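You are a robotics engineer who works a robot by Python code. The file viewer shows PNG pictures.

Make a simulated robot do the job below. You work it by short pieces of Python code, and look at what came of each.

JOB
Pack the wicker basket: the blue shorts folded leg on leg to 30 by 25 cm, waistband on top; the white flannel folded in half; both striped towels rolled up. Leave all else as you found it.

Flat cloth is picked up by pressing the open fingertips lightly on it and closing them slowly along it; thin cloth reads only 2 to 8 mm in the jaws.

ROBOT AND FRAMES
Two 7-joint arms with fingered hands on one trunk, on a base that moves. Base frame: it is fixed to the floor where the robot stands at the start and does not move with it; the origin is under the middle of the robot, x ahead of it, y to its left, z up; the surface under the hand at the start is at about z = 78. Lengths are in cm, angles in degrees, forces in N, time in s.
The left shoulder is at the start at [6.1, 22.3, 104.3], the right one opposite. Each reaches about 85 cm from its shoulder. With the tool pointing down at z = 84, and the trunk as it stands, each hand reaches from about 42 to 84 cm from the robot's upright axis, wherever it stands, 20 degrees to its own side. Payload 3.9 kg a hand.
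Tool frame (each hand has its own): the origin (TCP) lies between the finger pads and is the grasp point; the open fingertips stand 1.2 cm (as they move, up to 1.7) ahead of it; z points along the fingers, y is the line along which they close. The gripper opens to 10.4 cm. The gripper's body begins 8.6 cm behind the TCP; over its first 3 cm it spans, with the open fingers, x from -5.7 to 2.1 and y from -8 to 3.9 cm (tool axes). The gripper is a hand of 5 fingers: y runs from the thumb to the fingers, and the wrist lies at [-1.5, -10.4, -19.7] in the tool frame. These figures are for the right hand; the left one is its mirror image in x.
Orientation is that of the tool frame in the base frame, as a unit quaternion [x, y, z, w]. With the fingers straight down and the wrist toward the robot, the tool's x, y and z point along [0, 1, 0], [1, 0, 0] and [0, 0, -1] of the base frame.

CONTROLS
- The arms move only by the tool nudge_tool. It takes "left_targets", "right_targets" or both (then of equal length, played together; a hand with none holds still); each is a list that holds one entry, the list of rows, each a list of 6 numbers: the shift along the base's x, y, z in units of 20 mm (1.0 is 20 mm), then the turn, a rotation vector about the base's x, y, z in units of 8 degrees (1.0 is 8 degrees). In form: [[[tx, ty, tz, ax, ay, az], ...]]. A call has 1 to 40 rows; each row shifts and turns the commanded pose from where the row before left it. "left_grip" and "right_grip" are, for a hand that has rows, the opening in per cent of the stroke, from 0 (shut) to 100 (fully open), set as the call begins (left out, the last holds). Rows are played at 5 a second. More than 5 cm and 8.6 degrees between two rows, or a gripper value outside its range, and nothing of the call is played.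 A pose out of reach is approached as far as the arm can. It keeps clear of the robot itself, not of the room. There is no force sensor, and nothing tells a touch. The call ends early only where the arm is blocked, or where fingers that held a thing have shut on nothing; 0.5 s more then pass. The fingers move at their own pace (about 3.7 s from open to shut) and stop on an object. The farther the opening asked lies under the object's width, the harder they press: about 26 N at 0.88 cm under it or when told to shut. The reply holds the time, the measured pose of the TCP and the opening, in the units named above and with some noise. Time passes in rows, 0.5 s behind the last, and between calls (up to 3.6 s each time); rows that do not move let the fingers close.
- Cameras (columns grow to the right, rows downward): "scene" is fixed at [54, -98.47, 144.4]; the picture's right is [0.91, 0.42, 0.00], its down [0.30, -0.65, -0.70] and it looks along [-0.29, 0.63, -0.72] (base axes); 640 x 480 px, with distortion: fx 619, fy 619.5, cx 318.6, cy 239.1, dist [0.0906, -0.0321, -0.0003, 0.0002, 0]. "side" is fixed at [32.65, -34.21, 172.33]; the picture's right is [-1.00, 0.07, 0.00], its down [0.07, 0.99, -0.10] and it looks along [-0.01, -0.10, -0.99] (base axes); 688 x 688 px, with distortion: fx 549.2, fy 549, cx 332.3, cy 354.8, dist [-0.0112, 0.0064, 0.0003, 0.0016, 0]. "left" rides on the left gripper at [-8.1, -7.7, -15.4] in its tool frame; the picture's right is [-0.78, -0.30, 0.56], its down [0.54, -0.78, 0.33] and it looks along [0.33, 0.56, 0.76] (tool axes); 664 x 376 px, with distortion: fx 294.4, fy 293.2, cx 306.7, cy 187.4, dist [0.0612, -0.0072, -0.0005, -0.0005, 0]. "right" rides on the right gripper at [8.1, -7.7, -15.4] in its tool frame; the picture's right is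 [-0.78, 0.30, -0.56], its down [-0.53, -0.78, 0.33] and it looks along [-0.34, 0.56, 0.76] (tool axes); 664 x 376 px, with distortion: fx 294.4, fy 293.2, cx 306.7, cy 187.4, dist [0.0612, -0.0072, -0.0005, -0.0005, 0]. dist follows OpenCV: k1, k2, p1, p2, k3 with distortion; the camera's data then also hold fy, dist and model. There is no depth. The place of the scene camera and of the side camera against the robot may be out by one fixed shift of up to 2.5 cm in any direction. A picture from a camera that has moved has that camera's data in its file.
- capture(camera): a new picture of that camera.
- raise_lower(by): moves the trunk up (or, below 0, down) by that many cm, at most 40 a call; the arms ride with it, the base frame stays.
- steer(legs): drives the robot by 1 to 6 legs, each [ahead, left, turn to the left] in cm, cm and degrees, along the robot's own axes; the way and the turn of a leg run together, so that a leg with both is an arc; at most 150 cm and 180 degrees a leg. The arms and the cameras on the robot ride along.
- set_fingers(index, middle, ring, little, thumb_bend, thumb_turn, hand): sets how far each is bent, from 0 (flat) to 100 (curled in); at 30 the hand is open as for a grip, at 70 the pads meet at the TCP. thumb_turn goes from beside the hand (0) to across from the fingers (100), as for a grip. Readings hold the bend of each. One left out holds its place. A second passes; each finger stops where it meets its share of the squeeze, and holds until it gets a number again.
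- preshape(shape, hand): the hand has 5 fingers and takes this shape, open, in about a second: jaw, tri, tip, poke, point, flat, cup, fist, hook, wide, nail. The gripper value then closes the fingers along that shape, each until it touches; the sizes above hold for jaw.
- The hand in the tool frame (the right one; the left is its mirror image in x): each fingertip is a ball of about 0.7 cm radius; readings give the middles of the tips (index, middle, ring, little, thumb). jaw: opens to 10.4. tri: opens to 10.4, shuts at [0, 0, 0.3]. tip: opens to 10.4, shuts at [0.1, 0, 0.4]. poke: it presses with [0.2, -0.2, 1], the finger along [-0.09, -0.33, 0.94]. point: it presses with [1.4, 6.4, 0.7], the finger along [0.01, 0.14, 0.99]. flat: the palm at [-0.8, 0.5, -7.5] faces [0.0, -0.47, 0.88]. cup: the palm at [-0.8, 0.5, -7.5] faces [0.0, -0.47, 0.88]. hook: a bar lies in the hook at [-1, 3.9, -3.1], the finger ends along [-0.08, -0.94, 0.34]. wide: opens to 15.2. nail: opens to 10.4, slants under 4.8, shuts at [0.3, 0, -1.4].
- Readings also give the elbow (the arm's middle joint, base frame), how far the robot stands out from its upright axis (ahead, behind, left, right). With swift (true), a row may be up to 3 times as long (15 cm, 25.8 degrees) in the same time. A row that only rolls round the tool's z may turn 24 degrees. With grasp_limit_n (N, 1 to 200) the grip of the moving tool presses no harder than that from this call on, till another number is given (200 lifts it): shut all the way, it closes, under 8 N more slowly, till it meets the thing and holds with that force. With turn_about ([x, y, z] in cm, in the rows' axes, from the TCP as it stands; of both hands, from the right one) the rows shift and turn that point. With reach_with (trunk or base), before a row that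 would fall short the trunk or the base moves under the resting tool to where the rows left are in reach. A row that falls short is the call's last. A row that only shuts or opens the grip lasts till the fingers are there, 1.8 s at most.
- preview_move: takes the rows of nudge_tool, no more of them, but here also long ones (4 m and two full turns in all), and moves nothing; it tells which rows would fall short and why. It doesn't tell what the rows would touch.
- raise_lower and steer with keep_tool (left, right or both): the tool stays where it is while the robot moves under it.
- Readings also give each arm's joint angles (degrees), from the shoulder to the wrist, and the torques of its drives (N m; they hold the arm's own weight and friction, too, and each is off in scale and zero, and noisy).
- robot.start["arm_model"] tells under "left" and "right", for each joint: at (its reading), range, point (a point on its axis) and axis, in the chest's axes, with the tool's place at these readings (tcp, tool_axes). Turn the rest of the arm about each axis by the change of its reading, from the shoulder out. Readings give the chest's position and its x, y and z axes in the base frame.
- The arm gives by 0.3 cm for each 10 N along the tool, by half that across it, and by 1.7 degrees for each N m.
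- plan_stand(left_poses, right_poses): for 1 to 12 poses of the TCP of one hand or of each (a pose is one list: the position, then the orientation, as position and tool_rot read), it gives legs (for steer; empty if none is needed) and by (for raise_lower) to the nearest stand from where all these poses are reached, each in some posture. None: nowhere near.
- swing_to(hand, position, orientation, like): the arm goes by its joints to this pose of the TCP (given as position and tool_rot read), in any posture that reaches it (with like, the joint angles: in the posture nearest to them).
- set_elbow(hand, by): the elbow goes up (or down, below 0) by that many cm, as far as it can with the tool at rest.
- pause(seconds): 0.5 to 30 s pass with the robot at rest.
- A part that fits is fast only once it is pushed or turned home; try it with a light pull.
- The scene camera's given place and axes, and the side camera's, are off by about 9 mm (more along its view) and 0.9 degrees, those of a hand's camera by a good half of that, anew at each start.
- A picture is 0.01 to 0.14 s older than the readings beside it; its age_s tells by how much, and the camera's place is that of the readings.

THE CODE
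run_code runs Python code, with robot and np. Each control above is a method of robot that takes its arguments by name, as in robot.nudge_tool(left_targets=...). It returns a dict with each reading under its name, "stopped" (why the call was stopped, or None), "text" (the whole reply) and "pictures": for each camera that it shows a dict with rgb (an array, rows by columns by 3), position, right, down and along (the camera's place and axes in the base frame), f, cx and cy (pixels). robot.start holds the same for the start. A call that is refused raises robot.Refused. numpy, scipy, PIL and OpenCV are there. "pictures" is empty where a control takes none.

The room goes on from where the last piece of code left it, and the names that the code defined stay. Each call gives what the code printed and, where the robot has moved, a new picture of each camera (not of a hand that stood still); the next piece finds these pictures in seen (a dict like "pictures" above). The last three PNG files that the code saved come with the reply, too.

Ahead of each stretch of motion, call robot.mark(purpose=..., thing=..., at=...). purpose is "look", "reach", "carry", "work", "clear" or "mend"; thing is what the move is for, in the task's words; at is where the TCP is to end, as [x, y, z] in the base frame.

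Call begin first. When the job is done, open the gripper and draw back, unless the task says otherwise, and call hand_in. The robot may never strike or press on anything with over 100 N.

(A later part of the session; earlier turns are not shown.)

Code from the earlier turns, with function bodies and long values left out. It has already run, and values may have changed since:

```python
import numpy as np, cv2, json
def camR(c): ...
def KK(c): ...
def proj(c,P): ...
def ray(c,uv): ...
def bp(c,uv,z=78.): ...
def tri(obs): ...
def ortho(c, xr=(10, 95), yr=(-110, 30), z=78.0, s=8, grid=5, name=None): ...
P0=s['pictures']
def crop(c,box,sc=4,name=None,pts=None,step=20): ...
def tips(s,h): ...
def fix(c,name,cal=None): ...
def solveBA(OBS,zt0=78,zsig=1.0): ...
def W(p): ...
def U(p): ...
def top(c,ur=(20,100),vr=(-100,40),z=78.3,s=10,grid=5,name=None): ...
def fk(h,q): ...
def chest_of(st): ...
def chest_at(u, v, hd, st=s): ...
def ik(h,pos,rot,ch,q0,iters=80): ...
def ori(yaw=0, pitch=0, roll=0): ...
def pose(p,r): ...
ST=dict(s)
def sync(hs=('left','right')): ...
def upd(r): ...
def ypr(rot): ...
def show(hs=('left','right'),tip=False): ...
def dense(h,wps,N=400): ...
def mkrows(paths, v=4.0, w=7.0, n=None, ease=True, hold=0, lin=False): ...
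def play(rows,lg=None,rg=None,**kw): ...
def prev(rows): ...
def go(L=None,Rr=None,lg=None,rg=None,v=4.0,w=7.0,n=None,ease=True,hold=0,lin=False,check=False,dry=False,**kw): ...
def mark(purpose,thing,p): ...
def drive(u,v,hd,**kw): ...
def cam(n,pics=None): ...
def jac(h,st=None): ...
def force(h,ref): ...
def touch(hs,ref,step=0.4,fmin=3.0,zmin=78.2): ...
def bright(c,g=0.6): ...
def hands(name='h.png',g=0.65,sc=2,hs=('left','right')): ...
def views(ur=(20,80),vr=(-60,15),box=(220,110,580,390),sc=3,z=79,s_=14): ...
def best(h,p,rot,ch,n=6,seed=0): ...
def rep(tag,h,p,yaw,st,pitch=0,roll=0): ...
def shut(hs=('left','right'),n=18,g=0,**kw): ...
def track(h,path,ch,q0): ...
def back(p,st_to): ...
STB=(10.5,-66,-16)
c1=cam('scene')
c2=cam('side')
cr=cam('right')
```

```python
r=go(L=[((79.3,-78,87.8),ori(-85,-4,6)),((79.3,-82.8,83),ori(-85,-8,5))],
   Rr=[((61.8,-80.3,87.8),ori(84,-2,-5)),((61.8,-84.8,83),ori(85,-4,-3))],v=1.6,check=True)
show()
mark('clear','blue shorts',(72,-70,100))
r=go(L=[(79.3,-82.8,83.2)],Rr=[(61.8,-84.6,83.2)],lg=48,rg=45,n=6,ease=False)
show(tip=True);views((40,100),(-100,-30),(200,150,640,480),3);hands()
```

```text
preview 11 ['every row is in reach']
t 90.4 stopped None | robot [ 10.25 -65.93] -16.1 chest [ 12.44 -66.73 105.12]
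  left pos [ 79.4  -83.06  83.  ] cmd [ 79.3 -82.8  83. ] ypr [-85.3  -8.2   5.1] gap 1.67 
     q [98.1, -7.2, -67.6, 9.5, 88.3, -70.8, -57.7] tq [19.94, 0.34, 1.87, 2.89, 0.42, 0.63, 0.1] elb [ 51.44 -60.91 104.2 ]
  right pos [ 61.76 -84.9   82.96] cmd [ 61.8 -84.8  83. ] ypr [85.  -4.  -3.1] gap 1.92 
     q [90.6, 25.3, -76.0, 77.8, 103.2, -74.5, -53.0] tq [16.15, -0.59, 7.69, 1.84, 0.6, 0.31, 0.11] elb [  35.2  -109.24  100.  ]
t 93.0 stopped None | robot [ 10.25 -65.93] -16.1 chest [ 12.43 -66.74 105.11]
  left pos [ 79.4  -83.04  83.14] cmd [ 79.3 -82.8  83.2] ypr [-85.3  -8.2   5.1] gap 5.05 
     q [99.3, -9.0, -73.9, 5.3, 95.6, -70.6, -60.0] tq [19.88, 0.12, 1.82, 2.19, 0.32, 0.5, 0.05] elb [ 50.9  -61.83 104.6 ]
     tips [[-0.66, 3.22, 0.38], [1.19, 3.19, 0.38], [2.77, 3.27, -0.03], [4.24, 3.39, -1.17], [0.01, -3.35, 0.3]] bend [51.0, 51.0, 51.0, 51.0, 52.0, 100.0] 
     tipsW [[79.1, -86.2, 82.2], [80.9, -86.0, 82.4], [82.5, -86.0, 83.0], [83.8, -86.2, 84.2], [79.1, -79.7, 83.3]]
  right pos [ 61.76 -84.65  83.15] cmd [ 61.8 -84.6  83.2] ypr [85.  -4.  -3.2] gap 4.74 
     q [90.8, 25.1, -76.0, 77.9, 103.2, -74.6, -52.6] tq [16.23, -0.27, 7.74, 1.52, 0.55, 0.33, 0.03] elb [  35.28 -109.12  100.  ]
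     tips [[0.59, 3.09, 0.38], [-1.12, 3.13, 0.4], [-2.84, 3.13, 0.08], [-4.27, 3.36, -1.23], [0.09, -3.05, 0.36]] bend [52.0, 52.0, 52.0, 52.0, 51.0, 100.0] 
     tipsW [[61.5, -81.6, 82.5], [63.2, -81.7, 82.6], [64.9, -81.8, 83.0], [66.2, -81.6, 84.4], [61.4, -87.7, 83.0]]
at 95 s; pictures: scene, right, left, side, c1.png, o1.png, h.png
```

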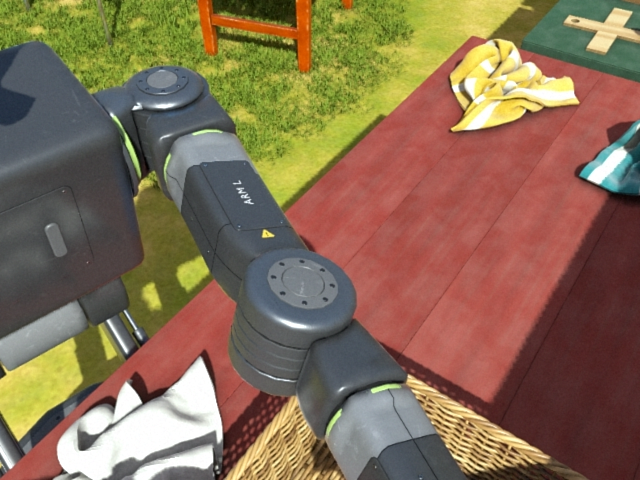

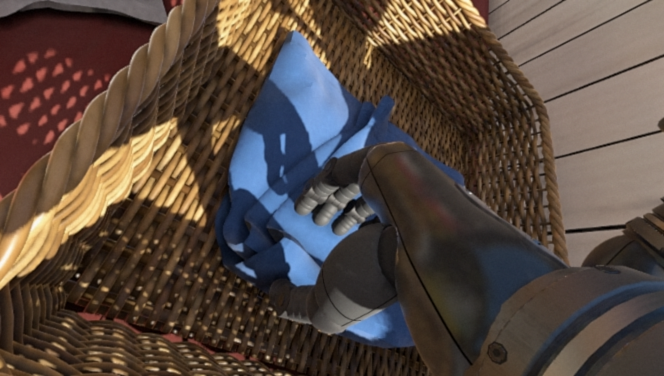

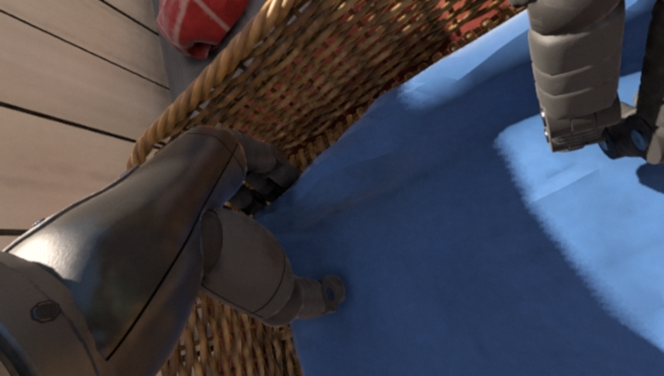

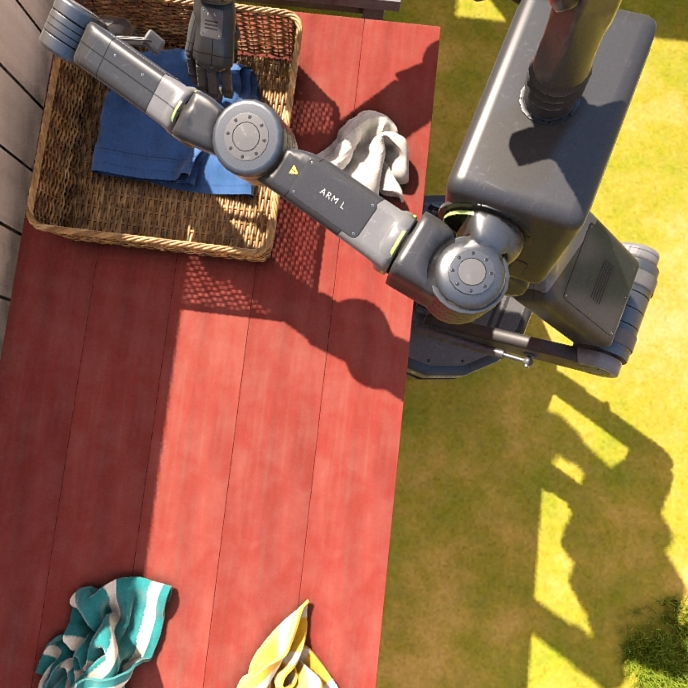

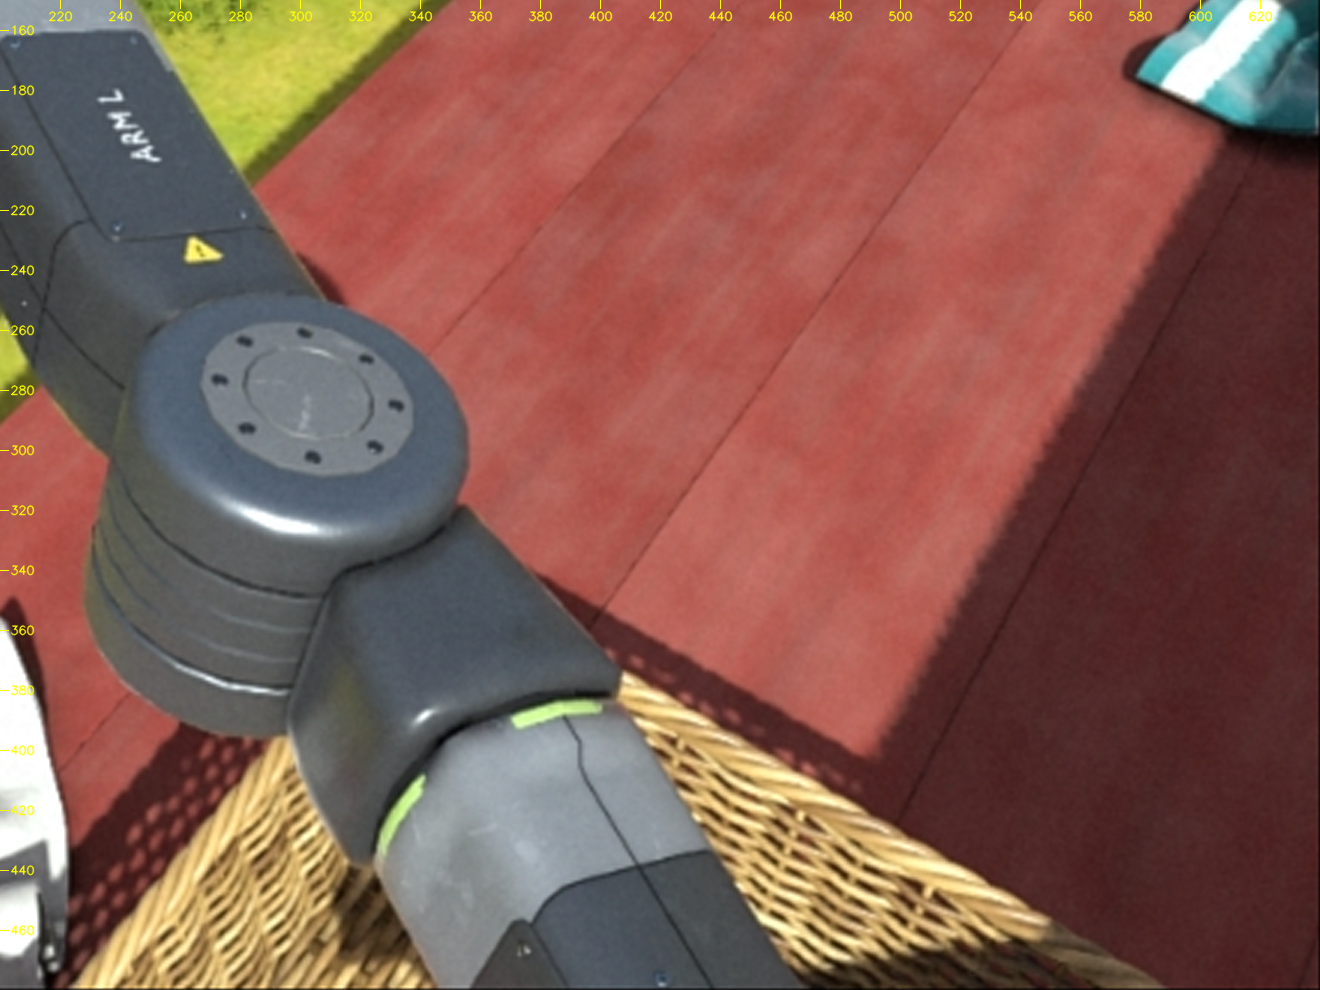

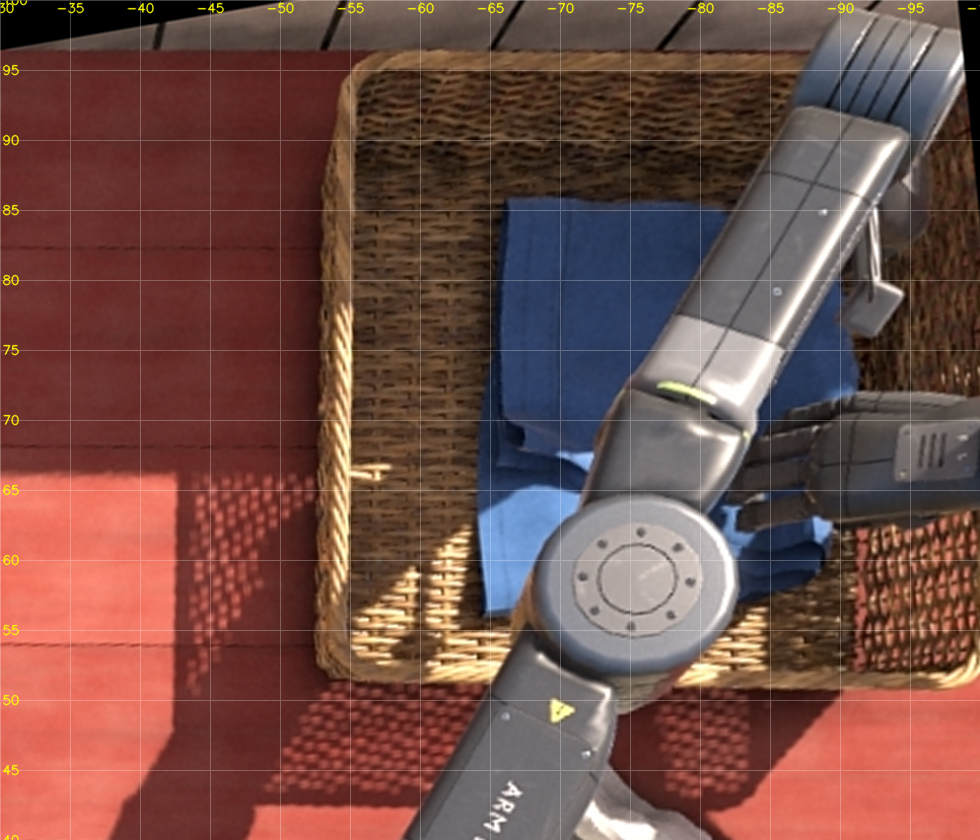

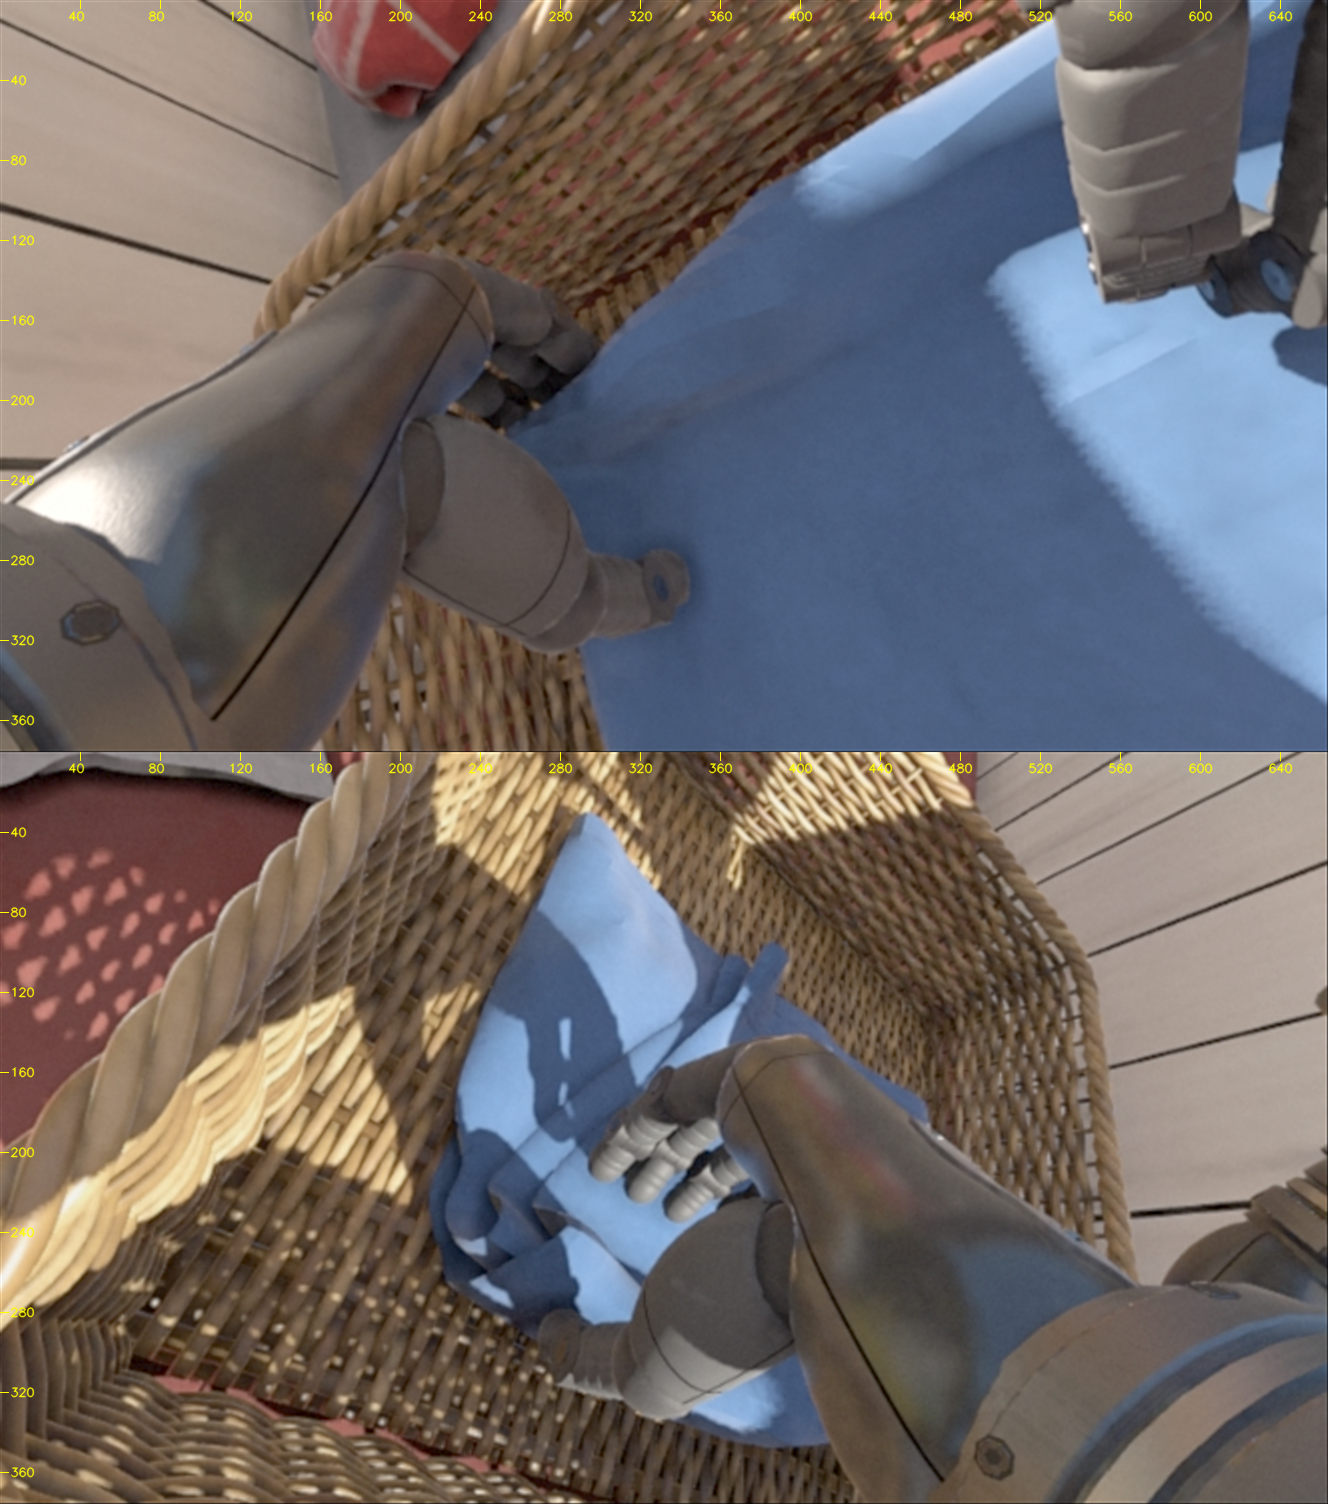

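```python
def stretch(im,g=1.6): return (255*(im/255.)**g).astype(np.uint8)
crop(stretch(P0['side']['rgb'],2.2),(290,95,425,250),7,'c1.png',step=10)
crop(stretch(P0['scene']['rgb'],2.2),(40,340,240,480),6,'c2.png',step=10)
crop(cam('scene'),(40,340,240,480),6,'c3.png',step=10)
```

```text
at 96 s; pictures: c1.png, c2.png, c3.png
```

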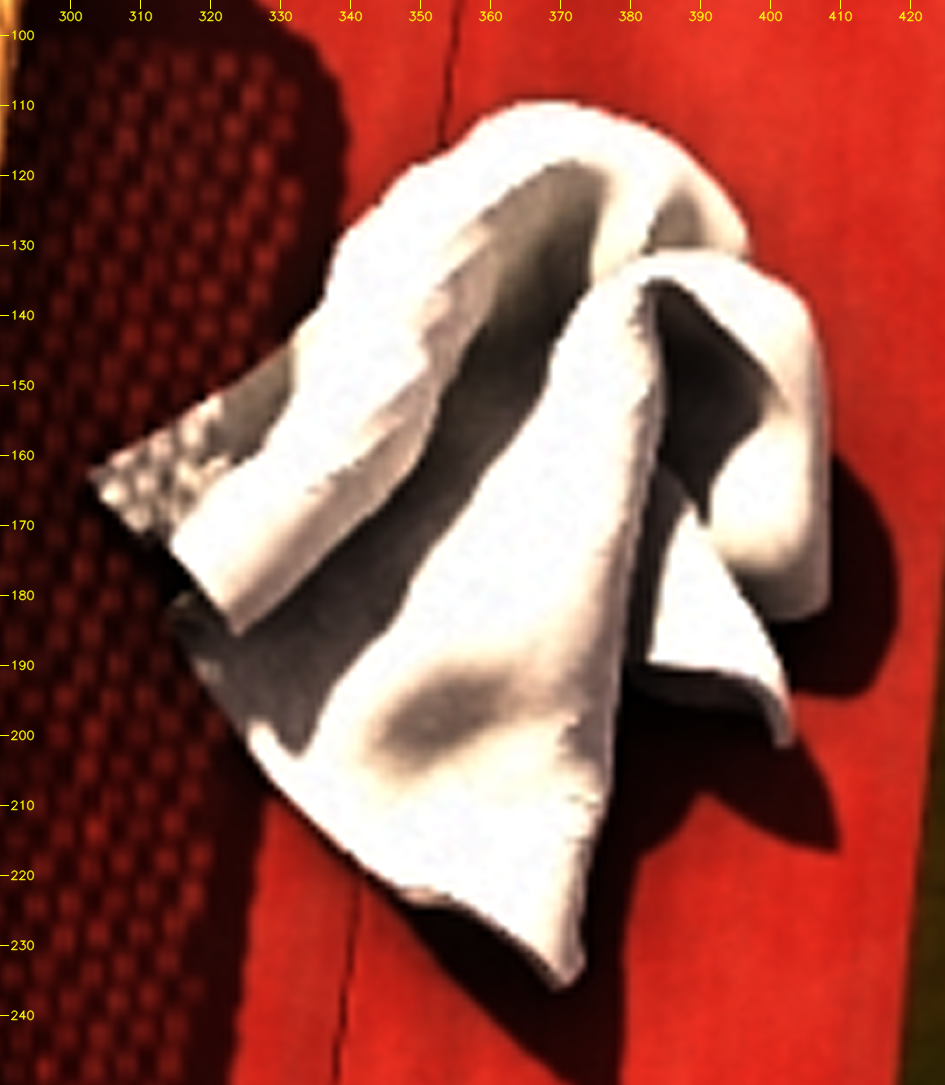

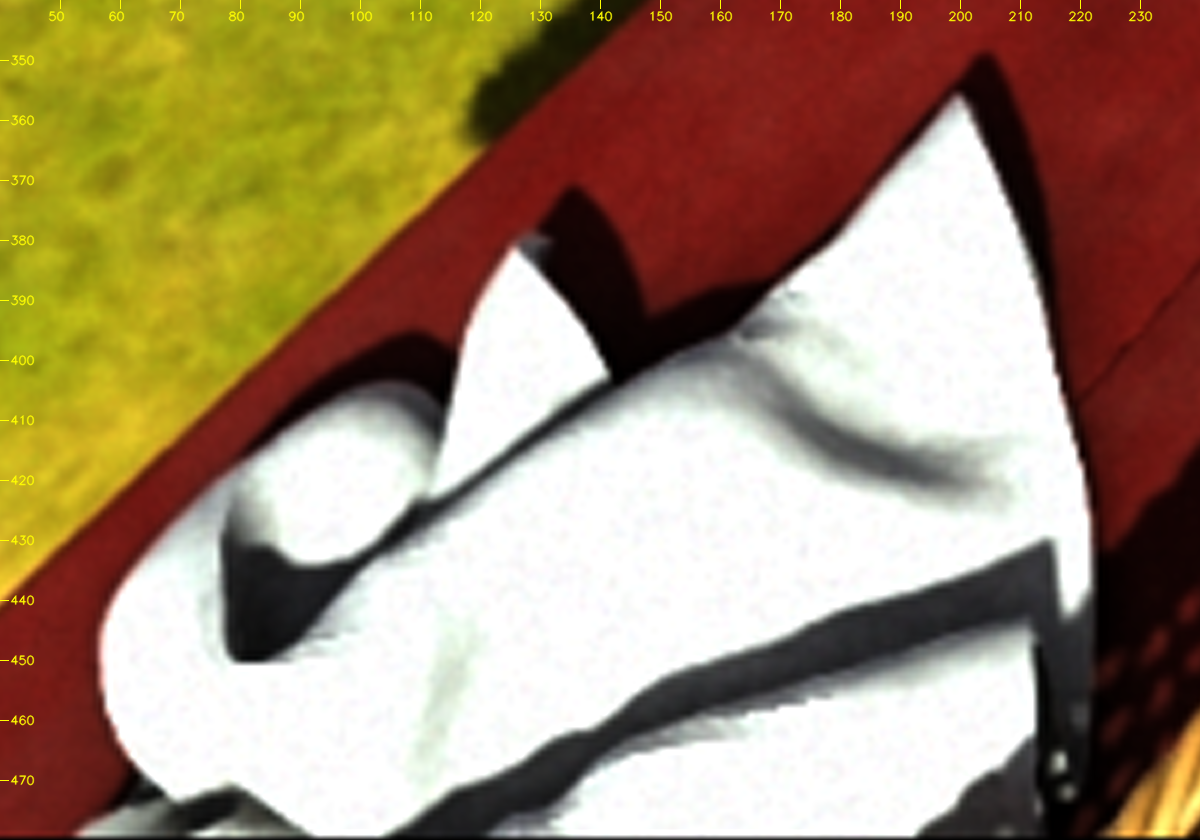

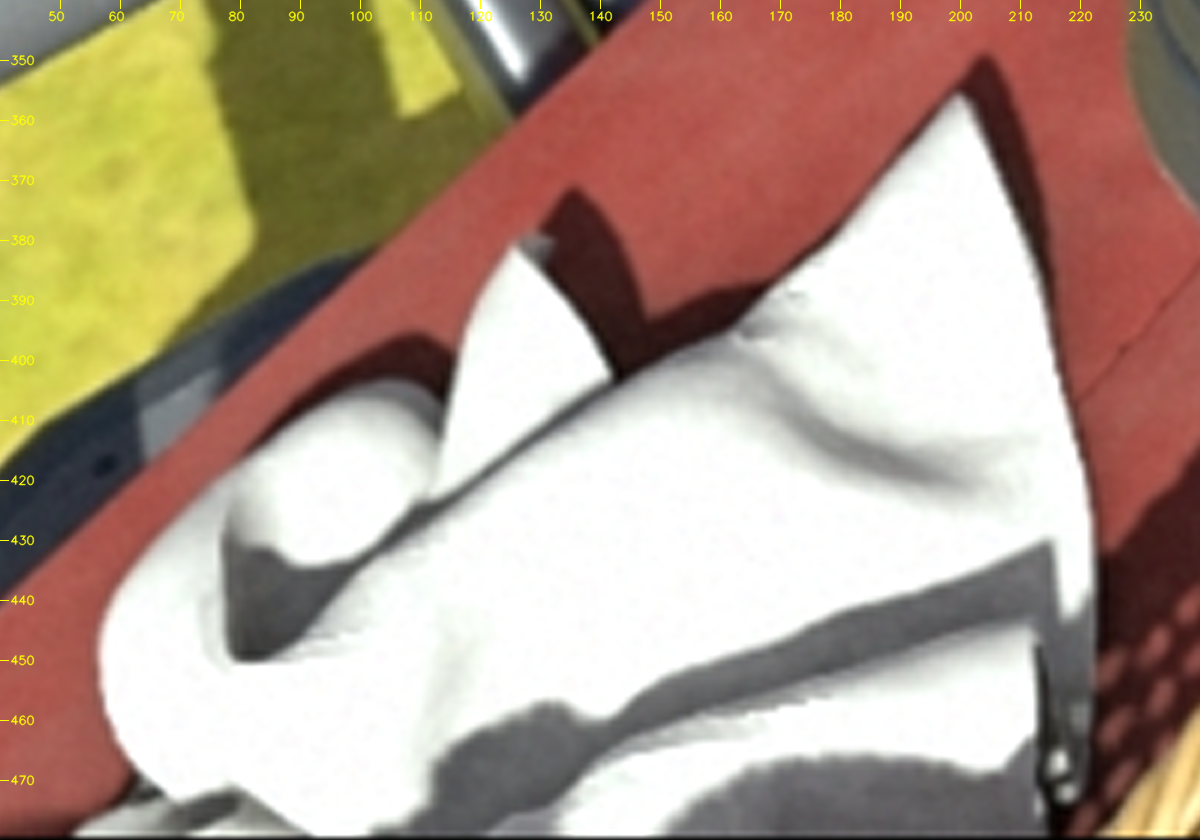

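```python
for st in[(-9,-48,0),(-9,-46,-8)]:
    rep('A','left',(34.5,-62,79.3),-10,st);rep('drag','left',(45,-20,82),-15,st);rep('B','right',(45,-46,79.3),15,st)
    rep('hang','left',(62,-21,110),-15,st,pitch=20);rep('hang','right',(62,-46,110),15,st,pitch=20)
    rep('mid','left',(56,-34,79.3),-87,st);rep('mid','right',(38,-34,79.3),86,st)
```

```text
A    left   (34.5, -62, 79.3) yaw -10 st (-9, -48, 0) err 0.0 margin 20 [ 87.  -2. -88. 100.  40. -95.  88.] elb [ 29. -29.  97.]
drag left   (45, -20, 82) yaw -15 st (-9, -48, 0) err 0.0 margin 35 [ 86.  65. -77. 109.  65. -60.  33.] elb [ 12.   3. 101.]
B    right  (45, -46, 79.3) yaw 15 st (-9, -48, 0) err 0.0 margin 37 [ 88.  20. -84. 100.  45. -78.  67.] elb [ 28. -79.  98.]
hang left   (62, -21, 110) yaw -15 st (-9, -48, 0) err 0.0 margin 50 [110.  41. -66.  68.  74. -65.  11.] elb [ 22.  -5. 110.]
hang right  (62, -46, 110) yaw 15 st (-9, -48, 0) err 0.0 margin 31 [113.   8. -71.  60.  56. -69.  38.] elb [ 29. -73. 112.]
mid  left   (56, -34, 79.3) yaw -87 st (-9, -48, 0) err 0.0 margin 36 [ 89.  21. -70.  42. 106. -79. -71.] elb [ 28. -16.  99.]
mid  right  (38, -34, 79.3) yaw 86 st (-9, -48, 0) err 0.0 margin 32 [ 88.   9. -83.  85.  85. -58. -13.] elb [ 29. -73.  97.]
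A    left   (34.5, -62, 79.3) yaw -10 st (-9, -46, -8) err 0.0 margin 23 [ 109.   -0. -108.  103.   58.  -80.  109.] elb [ 32. -31. 109.]
drag left   (45, -20, 82) yaw -15 st (-9, -46, -8) err 0.0 margin 27 [ 84.  76. -77. 117.  63. -59.  39.] elb [ 13.   5. 102.]
B    right  (45, -46, 79.3) yaw 15 st (-9, -46, -8) err 0.0 margin 36 [ 88.  13. -85.  94.  46. -74.  61.] elb [ 24. -78.  98.]
hang left   (62, -21, 110) yaw -15 st (-9, -46, -8) err 0.0 margin 47 [110.  53. -66.  77.  72. -68.  17.] elb [ 24.  -3. 109.]
hang right  (62, -46, 110) yaw 15 st (-9, -46, -8) err 0.0 margin 22 [122.  -1. -88.  49.  76. -56.  35.] elb [ 24. -71. 116.]
mid  left   (56, -34, 79.3) yaw -87 st (-9, -46, -8) err 0.0 margin 40 [ 86.  35. -70.  57. 107. -75. -63.] elb [ 29. -11.  98.]
mid  right  (38, -34, 79.3) yaw 86 st (-9, -46, -8) err 0.0 margin 24 [ 88.   1. -84.  78.  90. -58. -21.] elb [ 26. -72.  98.]
at 96 s; pictures: none, as the robot has not moved
```

```python
r=go(L=[((79,-82.3,88),ori(-85,-4,7)),((74,-78,97),ori(-65,0,5)),((62,-82,98),ori(-25))],
   Rr=[((61.8,-84.6,88),ori(85,-2,-3)),((60,-90,98),ori(60)),((57,-104,100),ori(15))],lg=None,rg=None,v=3.5,check=True)
mark('reach','white flannel',(34.5,-62,79.3))
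r=drive(-9,-47,-4);show()
views((20,100),(-100,-20),(0,150,640,480),2);hands(g=1.0)
```

```text
preview 14 ['every row is in reach']
t 102.4 stopped None | robot [ -8.91 -46.94] -4.0 chest [ -6.7  -47.44 105.1 ]
  left pos [ 45.01 -52.01  97.94] cmd [ 45.01 -52.01  97.94] ypr [-13.   -0.4  -0. ] gap 4.93 
     q [110.1, 18.3, -78.2, 96.4, 66.9, -90.1, 67.2] tq [15.64, 0.11, 7.48, -0.32, -0.69, 0.27, 0.05] elb [ 30.24 -19.05 110.4 ]
  right pos [ 44.83 -74.62  99.9 ] cmd [ 44.83 -74.62  99.9 ] ypr [27.2  0.2 -0. ] gap 4.74 
     q [108.6, 55.5, -73.6, 97.4, 90.3, -76.0, 12.2] tq [12.71, -1.61, 7.84, 0.24, -0.2, 0.53, 0.06] elb [ 13.35 -97.09 108.  ]
at 102 s; pictures: scene, right, left, side, c1.png, o1.png, h.png
```

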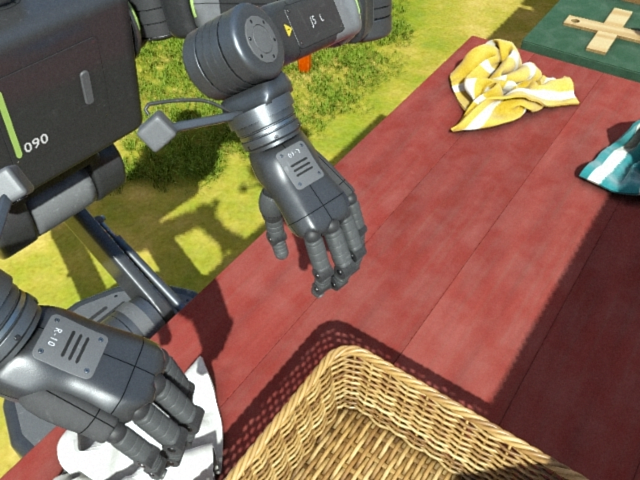

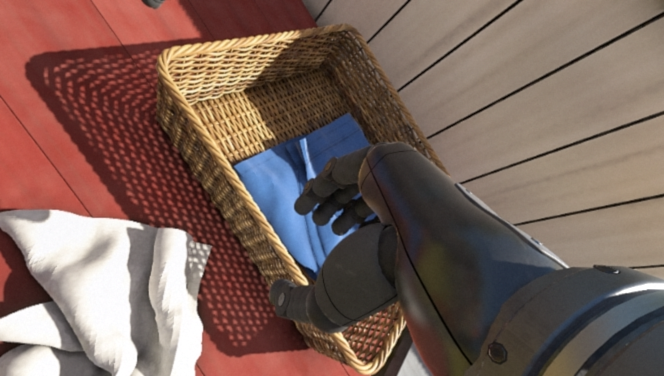

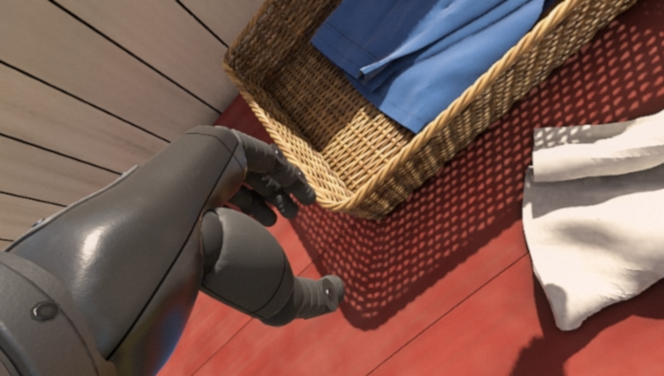

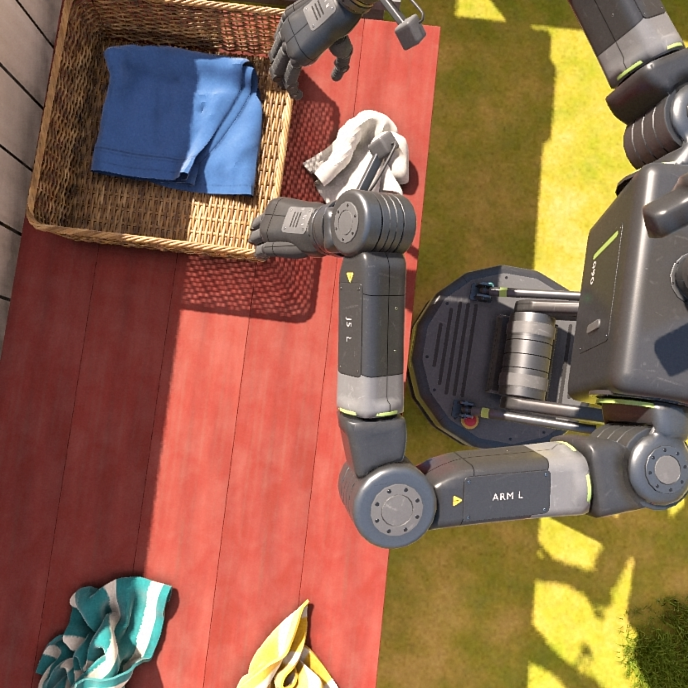

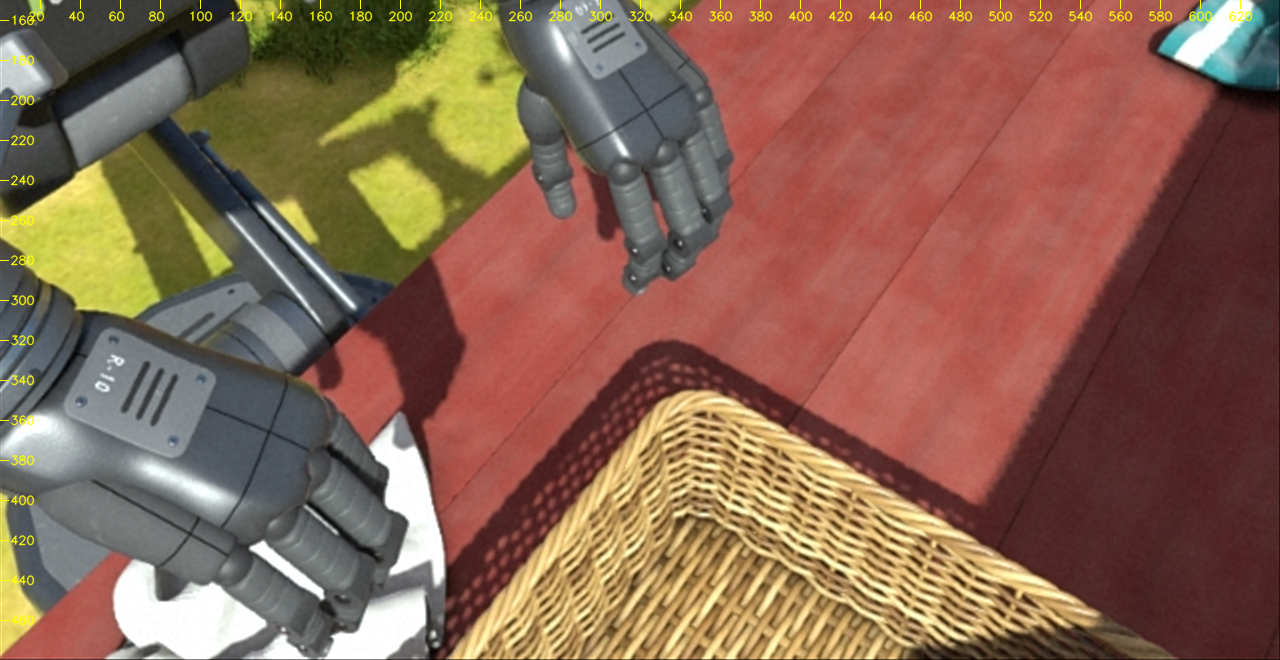

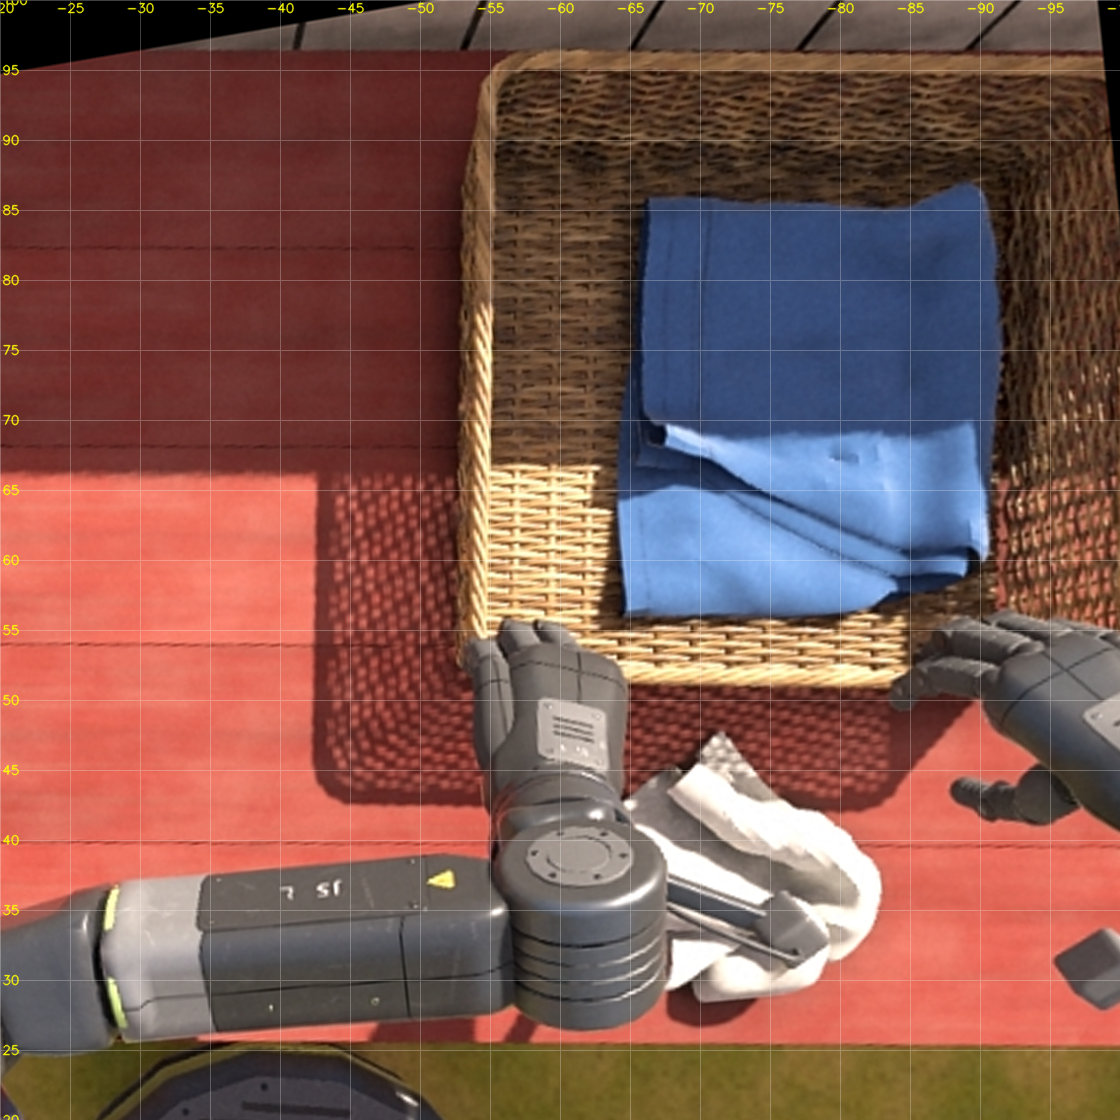

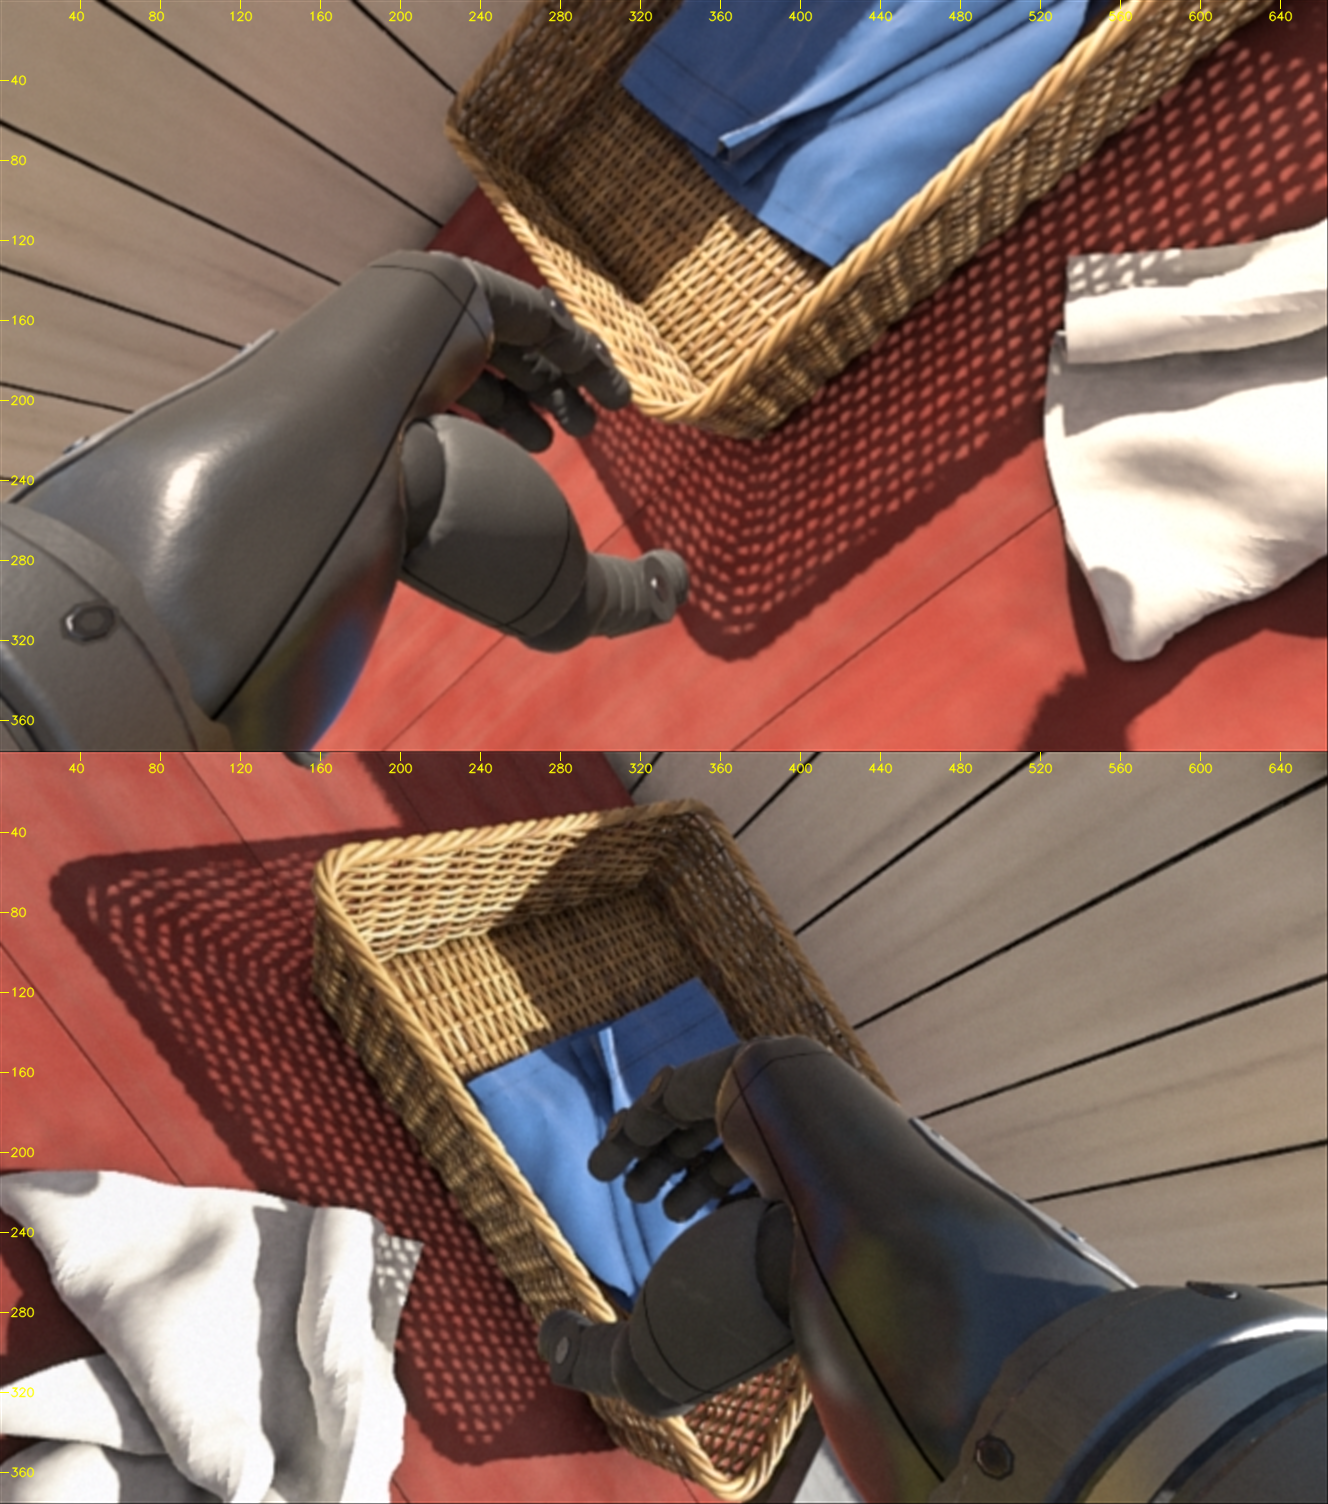

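```python
cl=cam('left');c1=cam('scene');cr=cam('right')
print([ (U(P),e) for P,e in[tri([(cl,(565,329)),(c1,(200,355.5))]),tri([(cl,(533.5,127.5)),(cr,(211,245))])]])
r=go(L=[((38,-59,90),ori(-3)),((35,-62,83),ori(5)),((35,-62,79.25),None)],lg=58,v=3,check=True)
show(['left'],tip=True);ref=dict(ST)
hands(g=1,hs=['left'])
```

```text
[(array([ 34.11, -59.03,  80.58]), [0.22892540771954892, 0.2289254077195384]), (array([ 47.5 , -71.53,  79.74]), [0.056203048028344034, 0.05620304802836017])]
preview 10 ['every row is in reach']
t 104.9 stopped None | robot [ -8.91 -46.94] -4.0 chest [ -6.78 -47.49 105.04]
  left pos [ 34.9  -61.97  79.45] cmd [ 35.   -62.    79.25] ypr [5.1 0.3 0. ] gap 6.08 
     q [95.8, -3.8, -95.4, 98.0, 50.1, -99.0, 109.9] tq [12.32, -0.35, 5.62, 0.82, -0.34, -0.09, 0.01] elb [ 30.62 -31.69 101.8 ]
     tips [[-0.57, 3.74, 0.37], [1.15, 3.7, 0.37], [2.78, 3.84, 0.05], [4.27, 3.97, -1.24], [-0.04, -3.77, 0.21]] bend [47.0, 47.0, 47.0, 47.0, 47.0, 100.0] 
     tipsW [[38.7, -62.2, 79.1], [38.5, -60.5, 79.1], [38.5, -58.9, 79.4], [38.5, -57.4, 80.7], [31.1, -62.3, 79.2]]
at 105 s; pictures: scene, left, side, h.png
```

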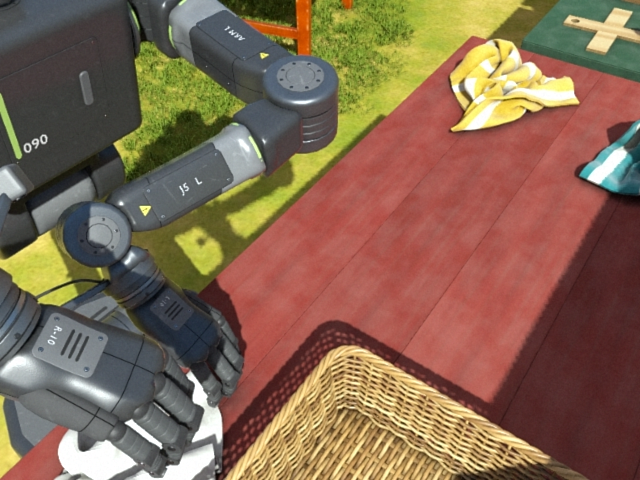

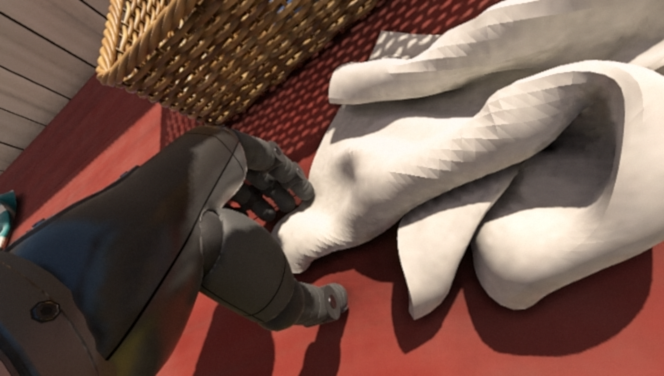

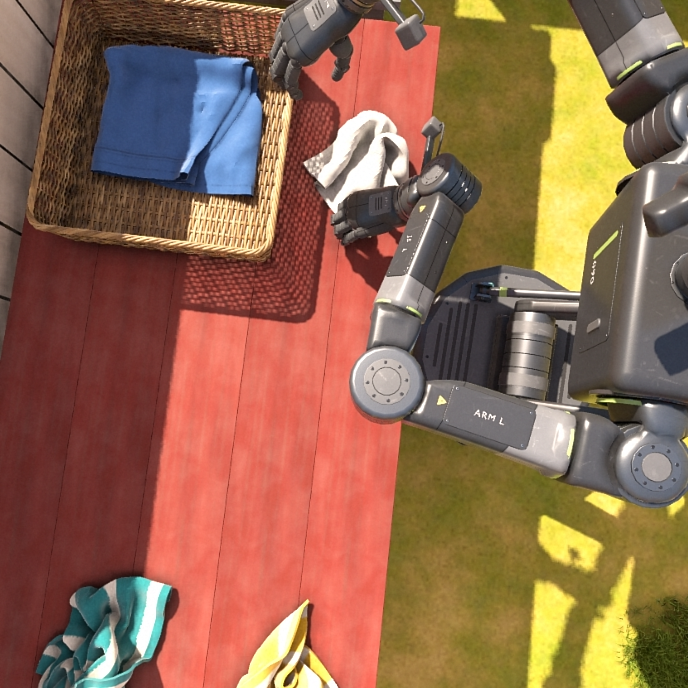

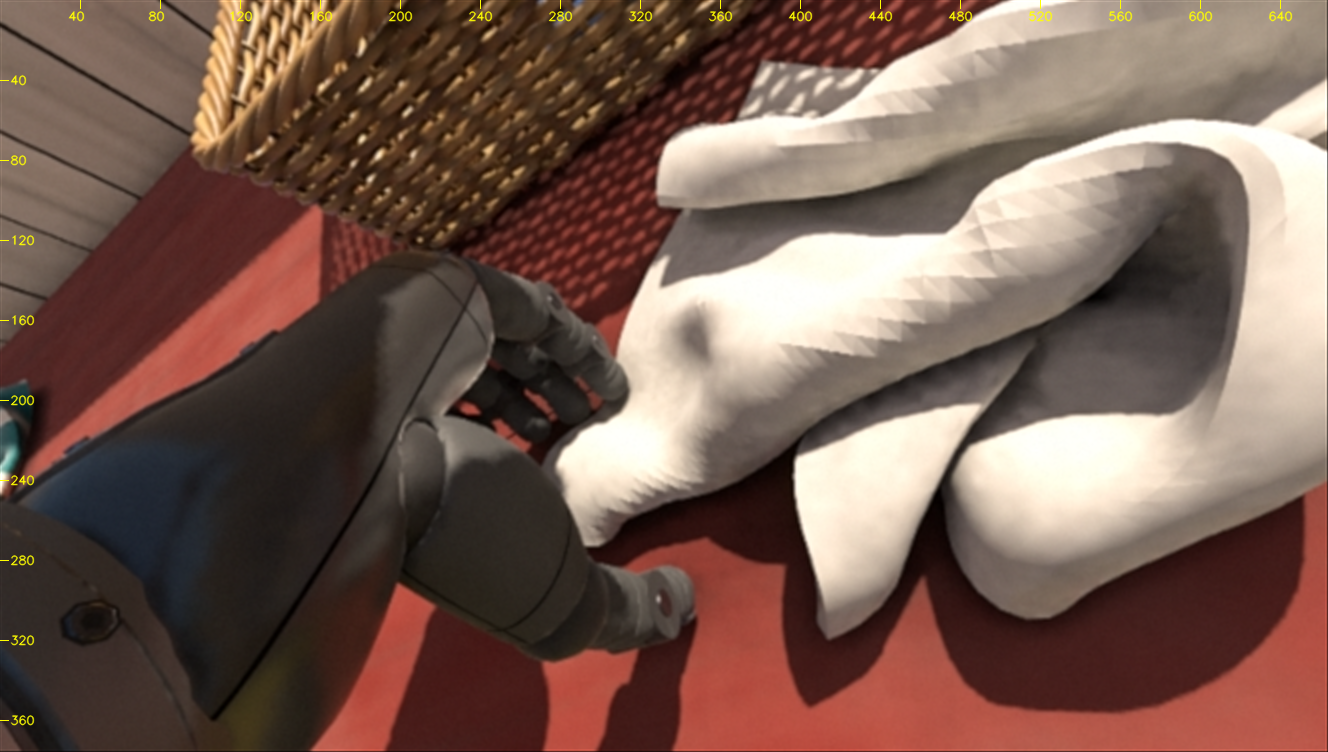

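```python
shut(['left'],n=12);show(['left'],tip=True)
mark('carry','white flannel',(48,-20,82))
r=go(L=[((35.5,-61,82),None),((41,-48,84),ori(0)),((48,-20,82),ori(-12))],v=3,check=True)
show(['left'],tip=True)
views((20,80),(-85,-5),(100,100,560,460),2);hands(g=1)
```

```text
t 110.3 stopped None | robot [ -8.91 -46.94] -4.0 chest [ -6.77 -47.46 105.04]
  left pos [ 35.02 -61.94  79.49] cmd [ 35.   -62.    79.25] ypr [5.2 0.3 0. ] gap 0.0 
     q [95.8, -3.8, -95.3, 97.8, 50.1, -99.1, 109.8] tq [11.74, -1.28, 5.53, 0.87, -0.12, 0.34, 0.0] elb [ 30.62 -31.69 101.8 ]
     tips [[-0.85, 1.12, 0.32], [1.24, 0.49, 0.49], [2.8, -0.01, 0.1], [4.13, 0.3, -1.17], [-0.23, -0.5, 0.32]] bend [66.0, 70.0, 71.0, 72.0, 70.0, 100.0] 
     tipsW [[36.2, -62.7, 79.2], [35.4, -60.7, 79.0], [34.8, -59.1, 79.4], [34.9, -57.8, 80.7], [34.5, -62.2, 79.2]]
preview 18 ['every row is in reach']
t 115.2 stopped None | robot [ -8.91 -46.94] -4.0 chest [ -6.77 -47.27 105.1 ]
  left pos [ 47.99 -19.93  82.05] cmd [ 48. -20.  82.] ypr [-11.8  -0.1  -0.1] gap 0.0 
     q [99.3, 67.8, -93.6, 107.7, 65.5, -55.5, 40.2] tq [10.92, -0.2, 8.1, 0.33, -0.54, 0.58, 0.04] elb [ 14.76   3.22 104.1 ]
     tips [[-0.87, 1.23, 0.45], [1.34, 0.25, 0.54], [2.8, -0.01, 0.1], [4.13, 0.3, -1.17], [-0.26, -0.52, 0.3]] bend [66.0, 70.0, 71.0, 72.0, 70.0, 100.0] 
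     tipsW [[49.0, -21.0, 81.6], [48.5, -18.7, 81.5], [48.5, -17.2, 81.9], [49.1, -15.9, 83.2], [47.4, -20.1, 81.8]]
at 115 s; pictures: scene, left, side, c1.png, o1.png, h.png
```

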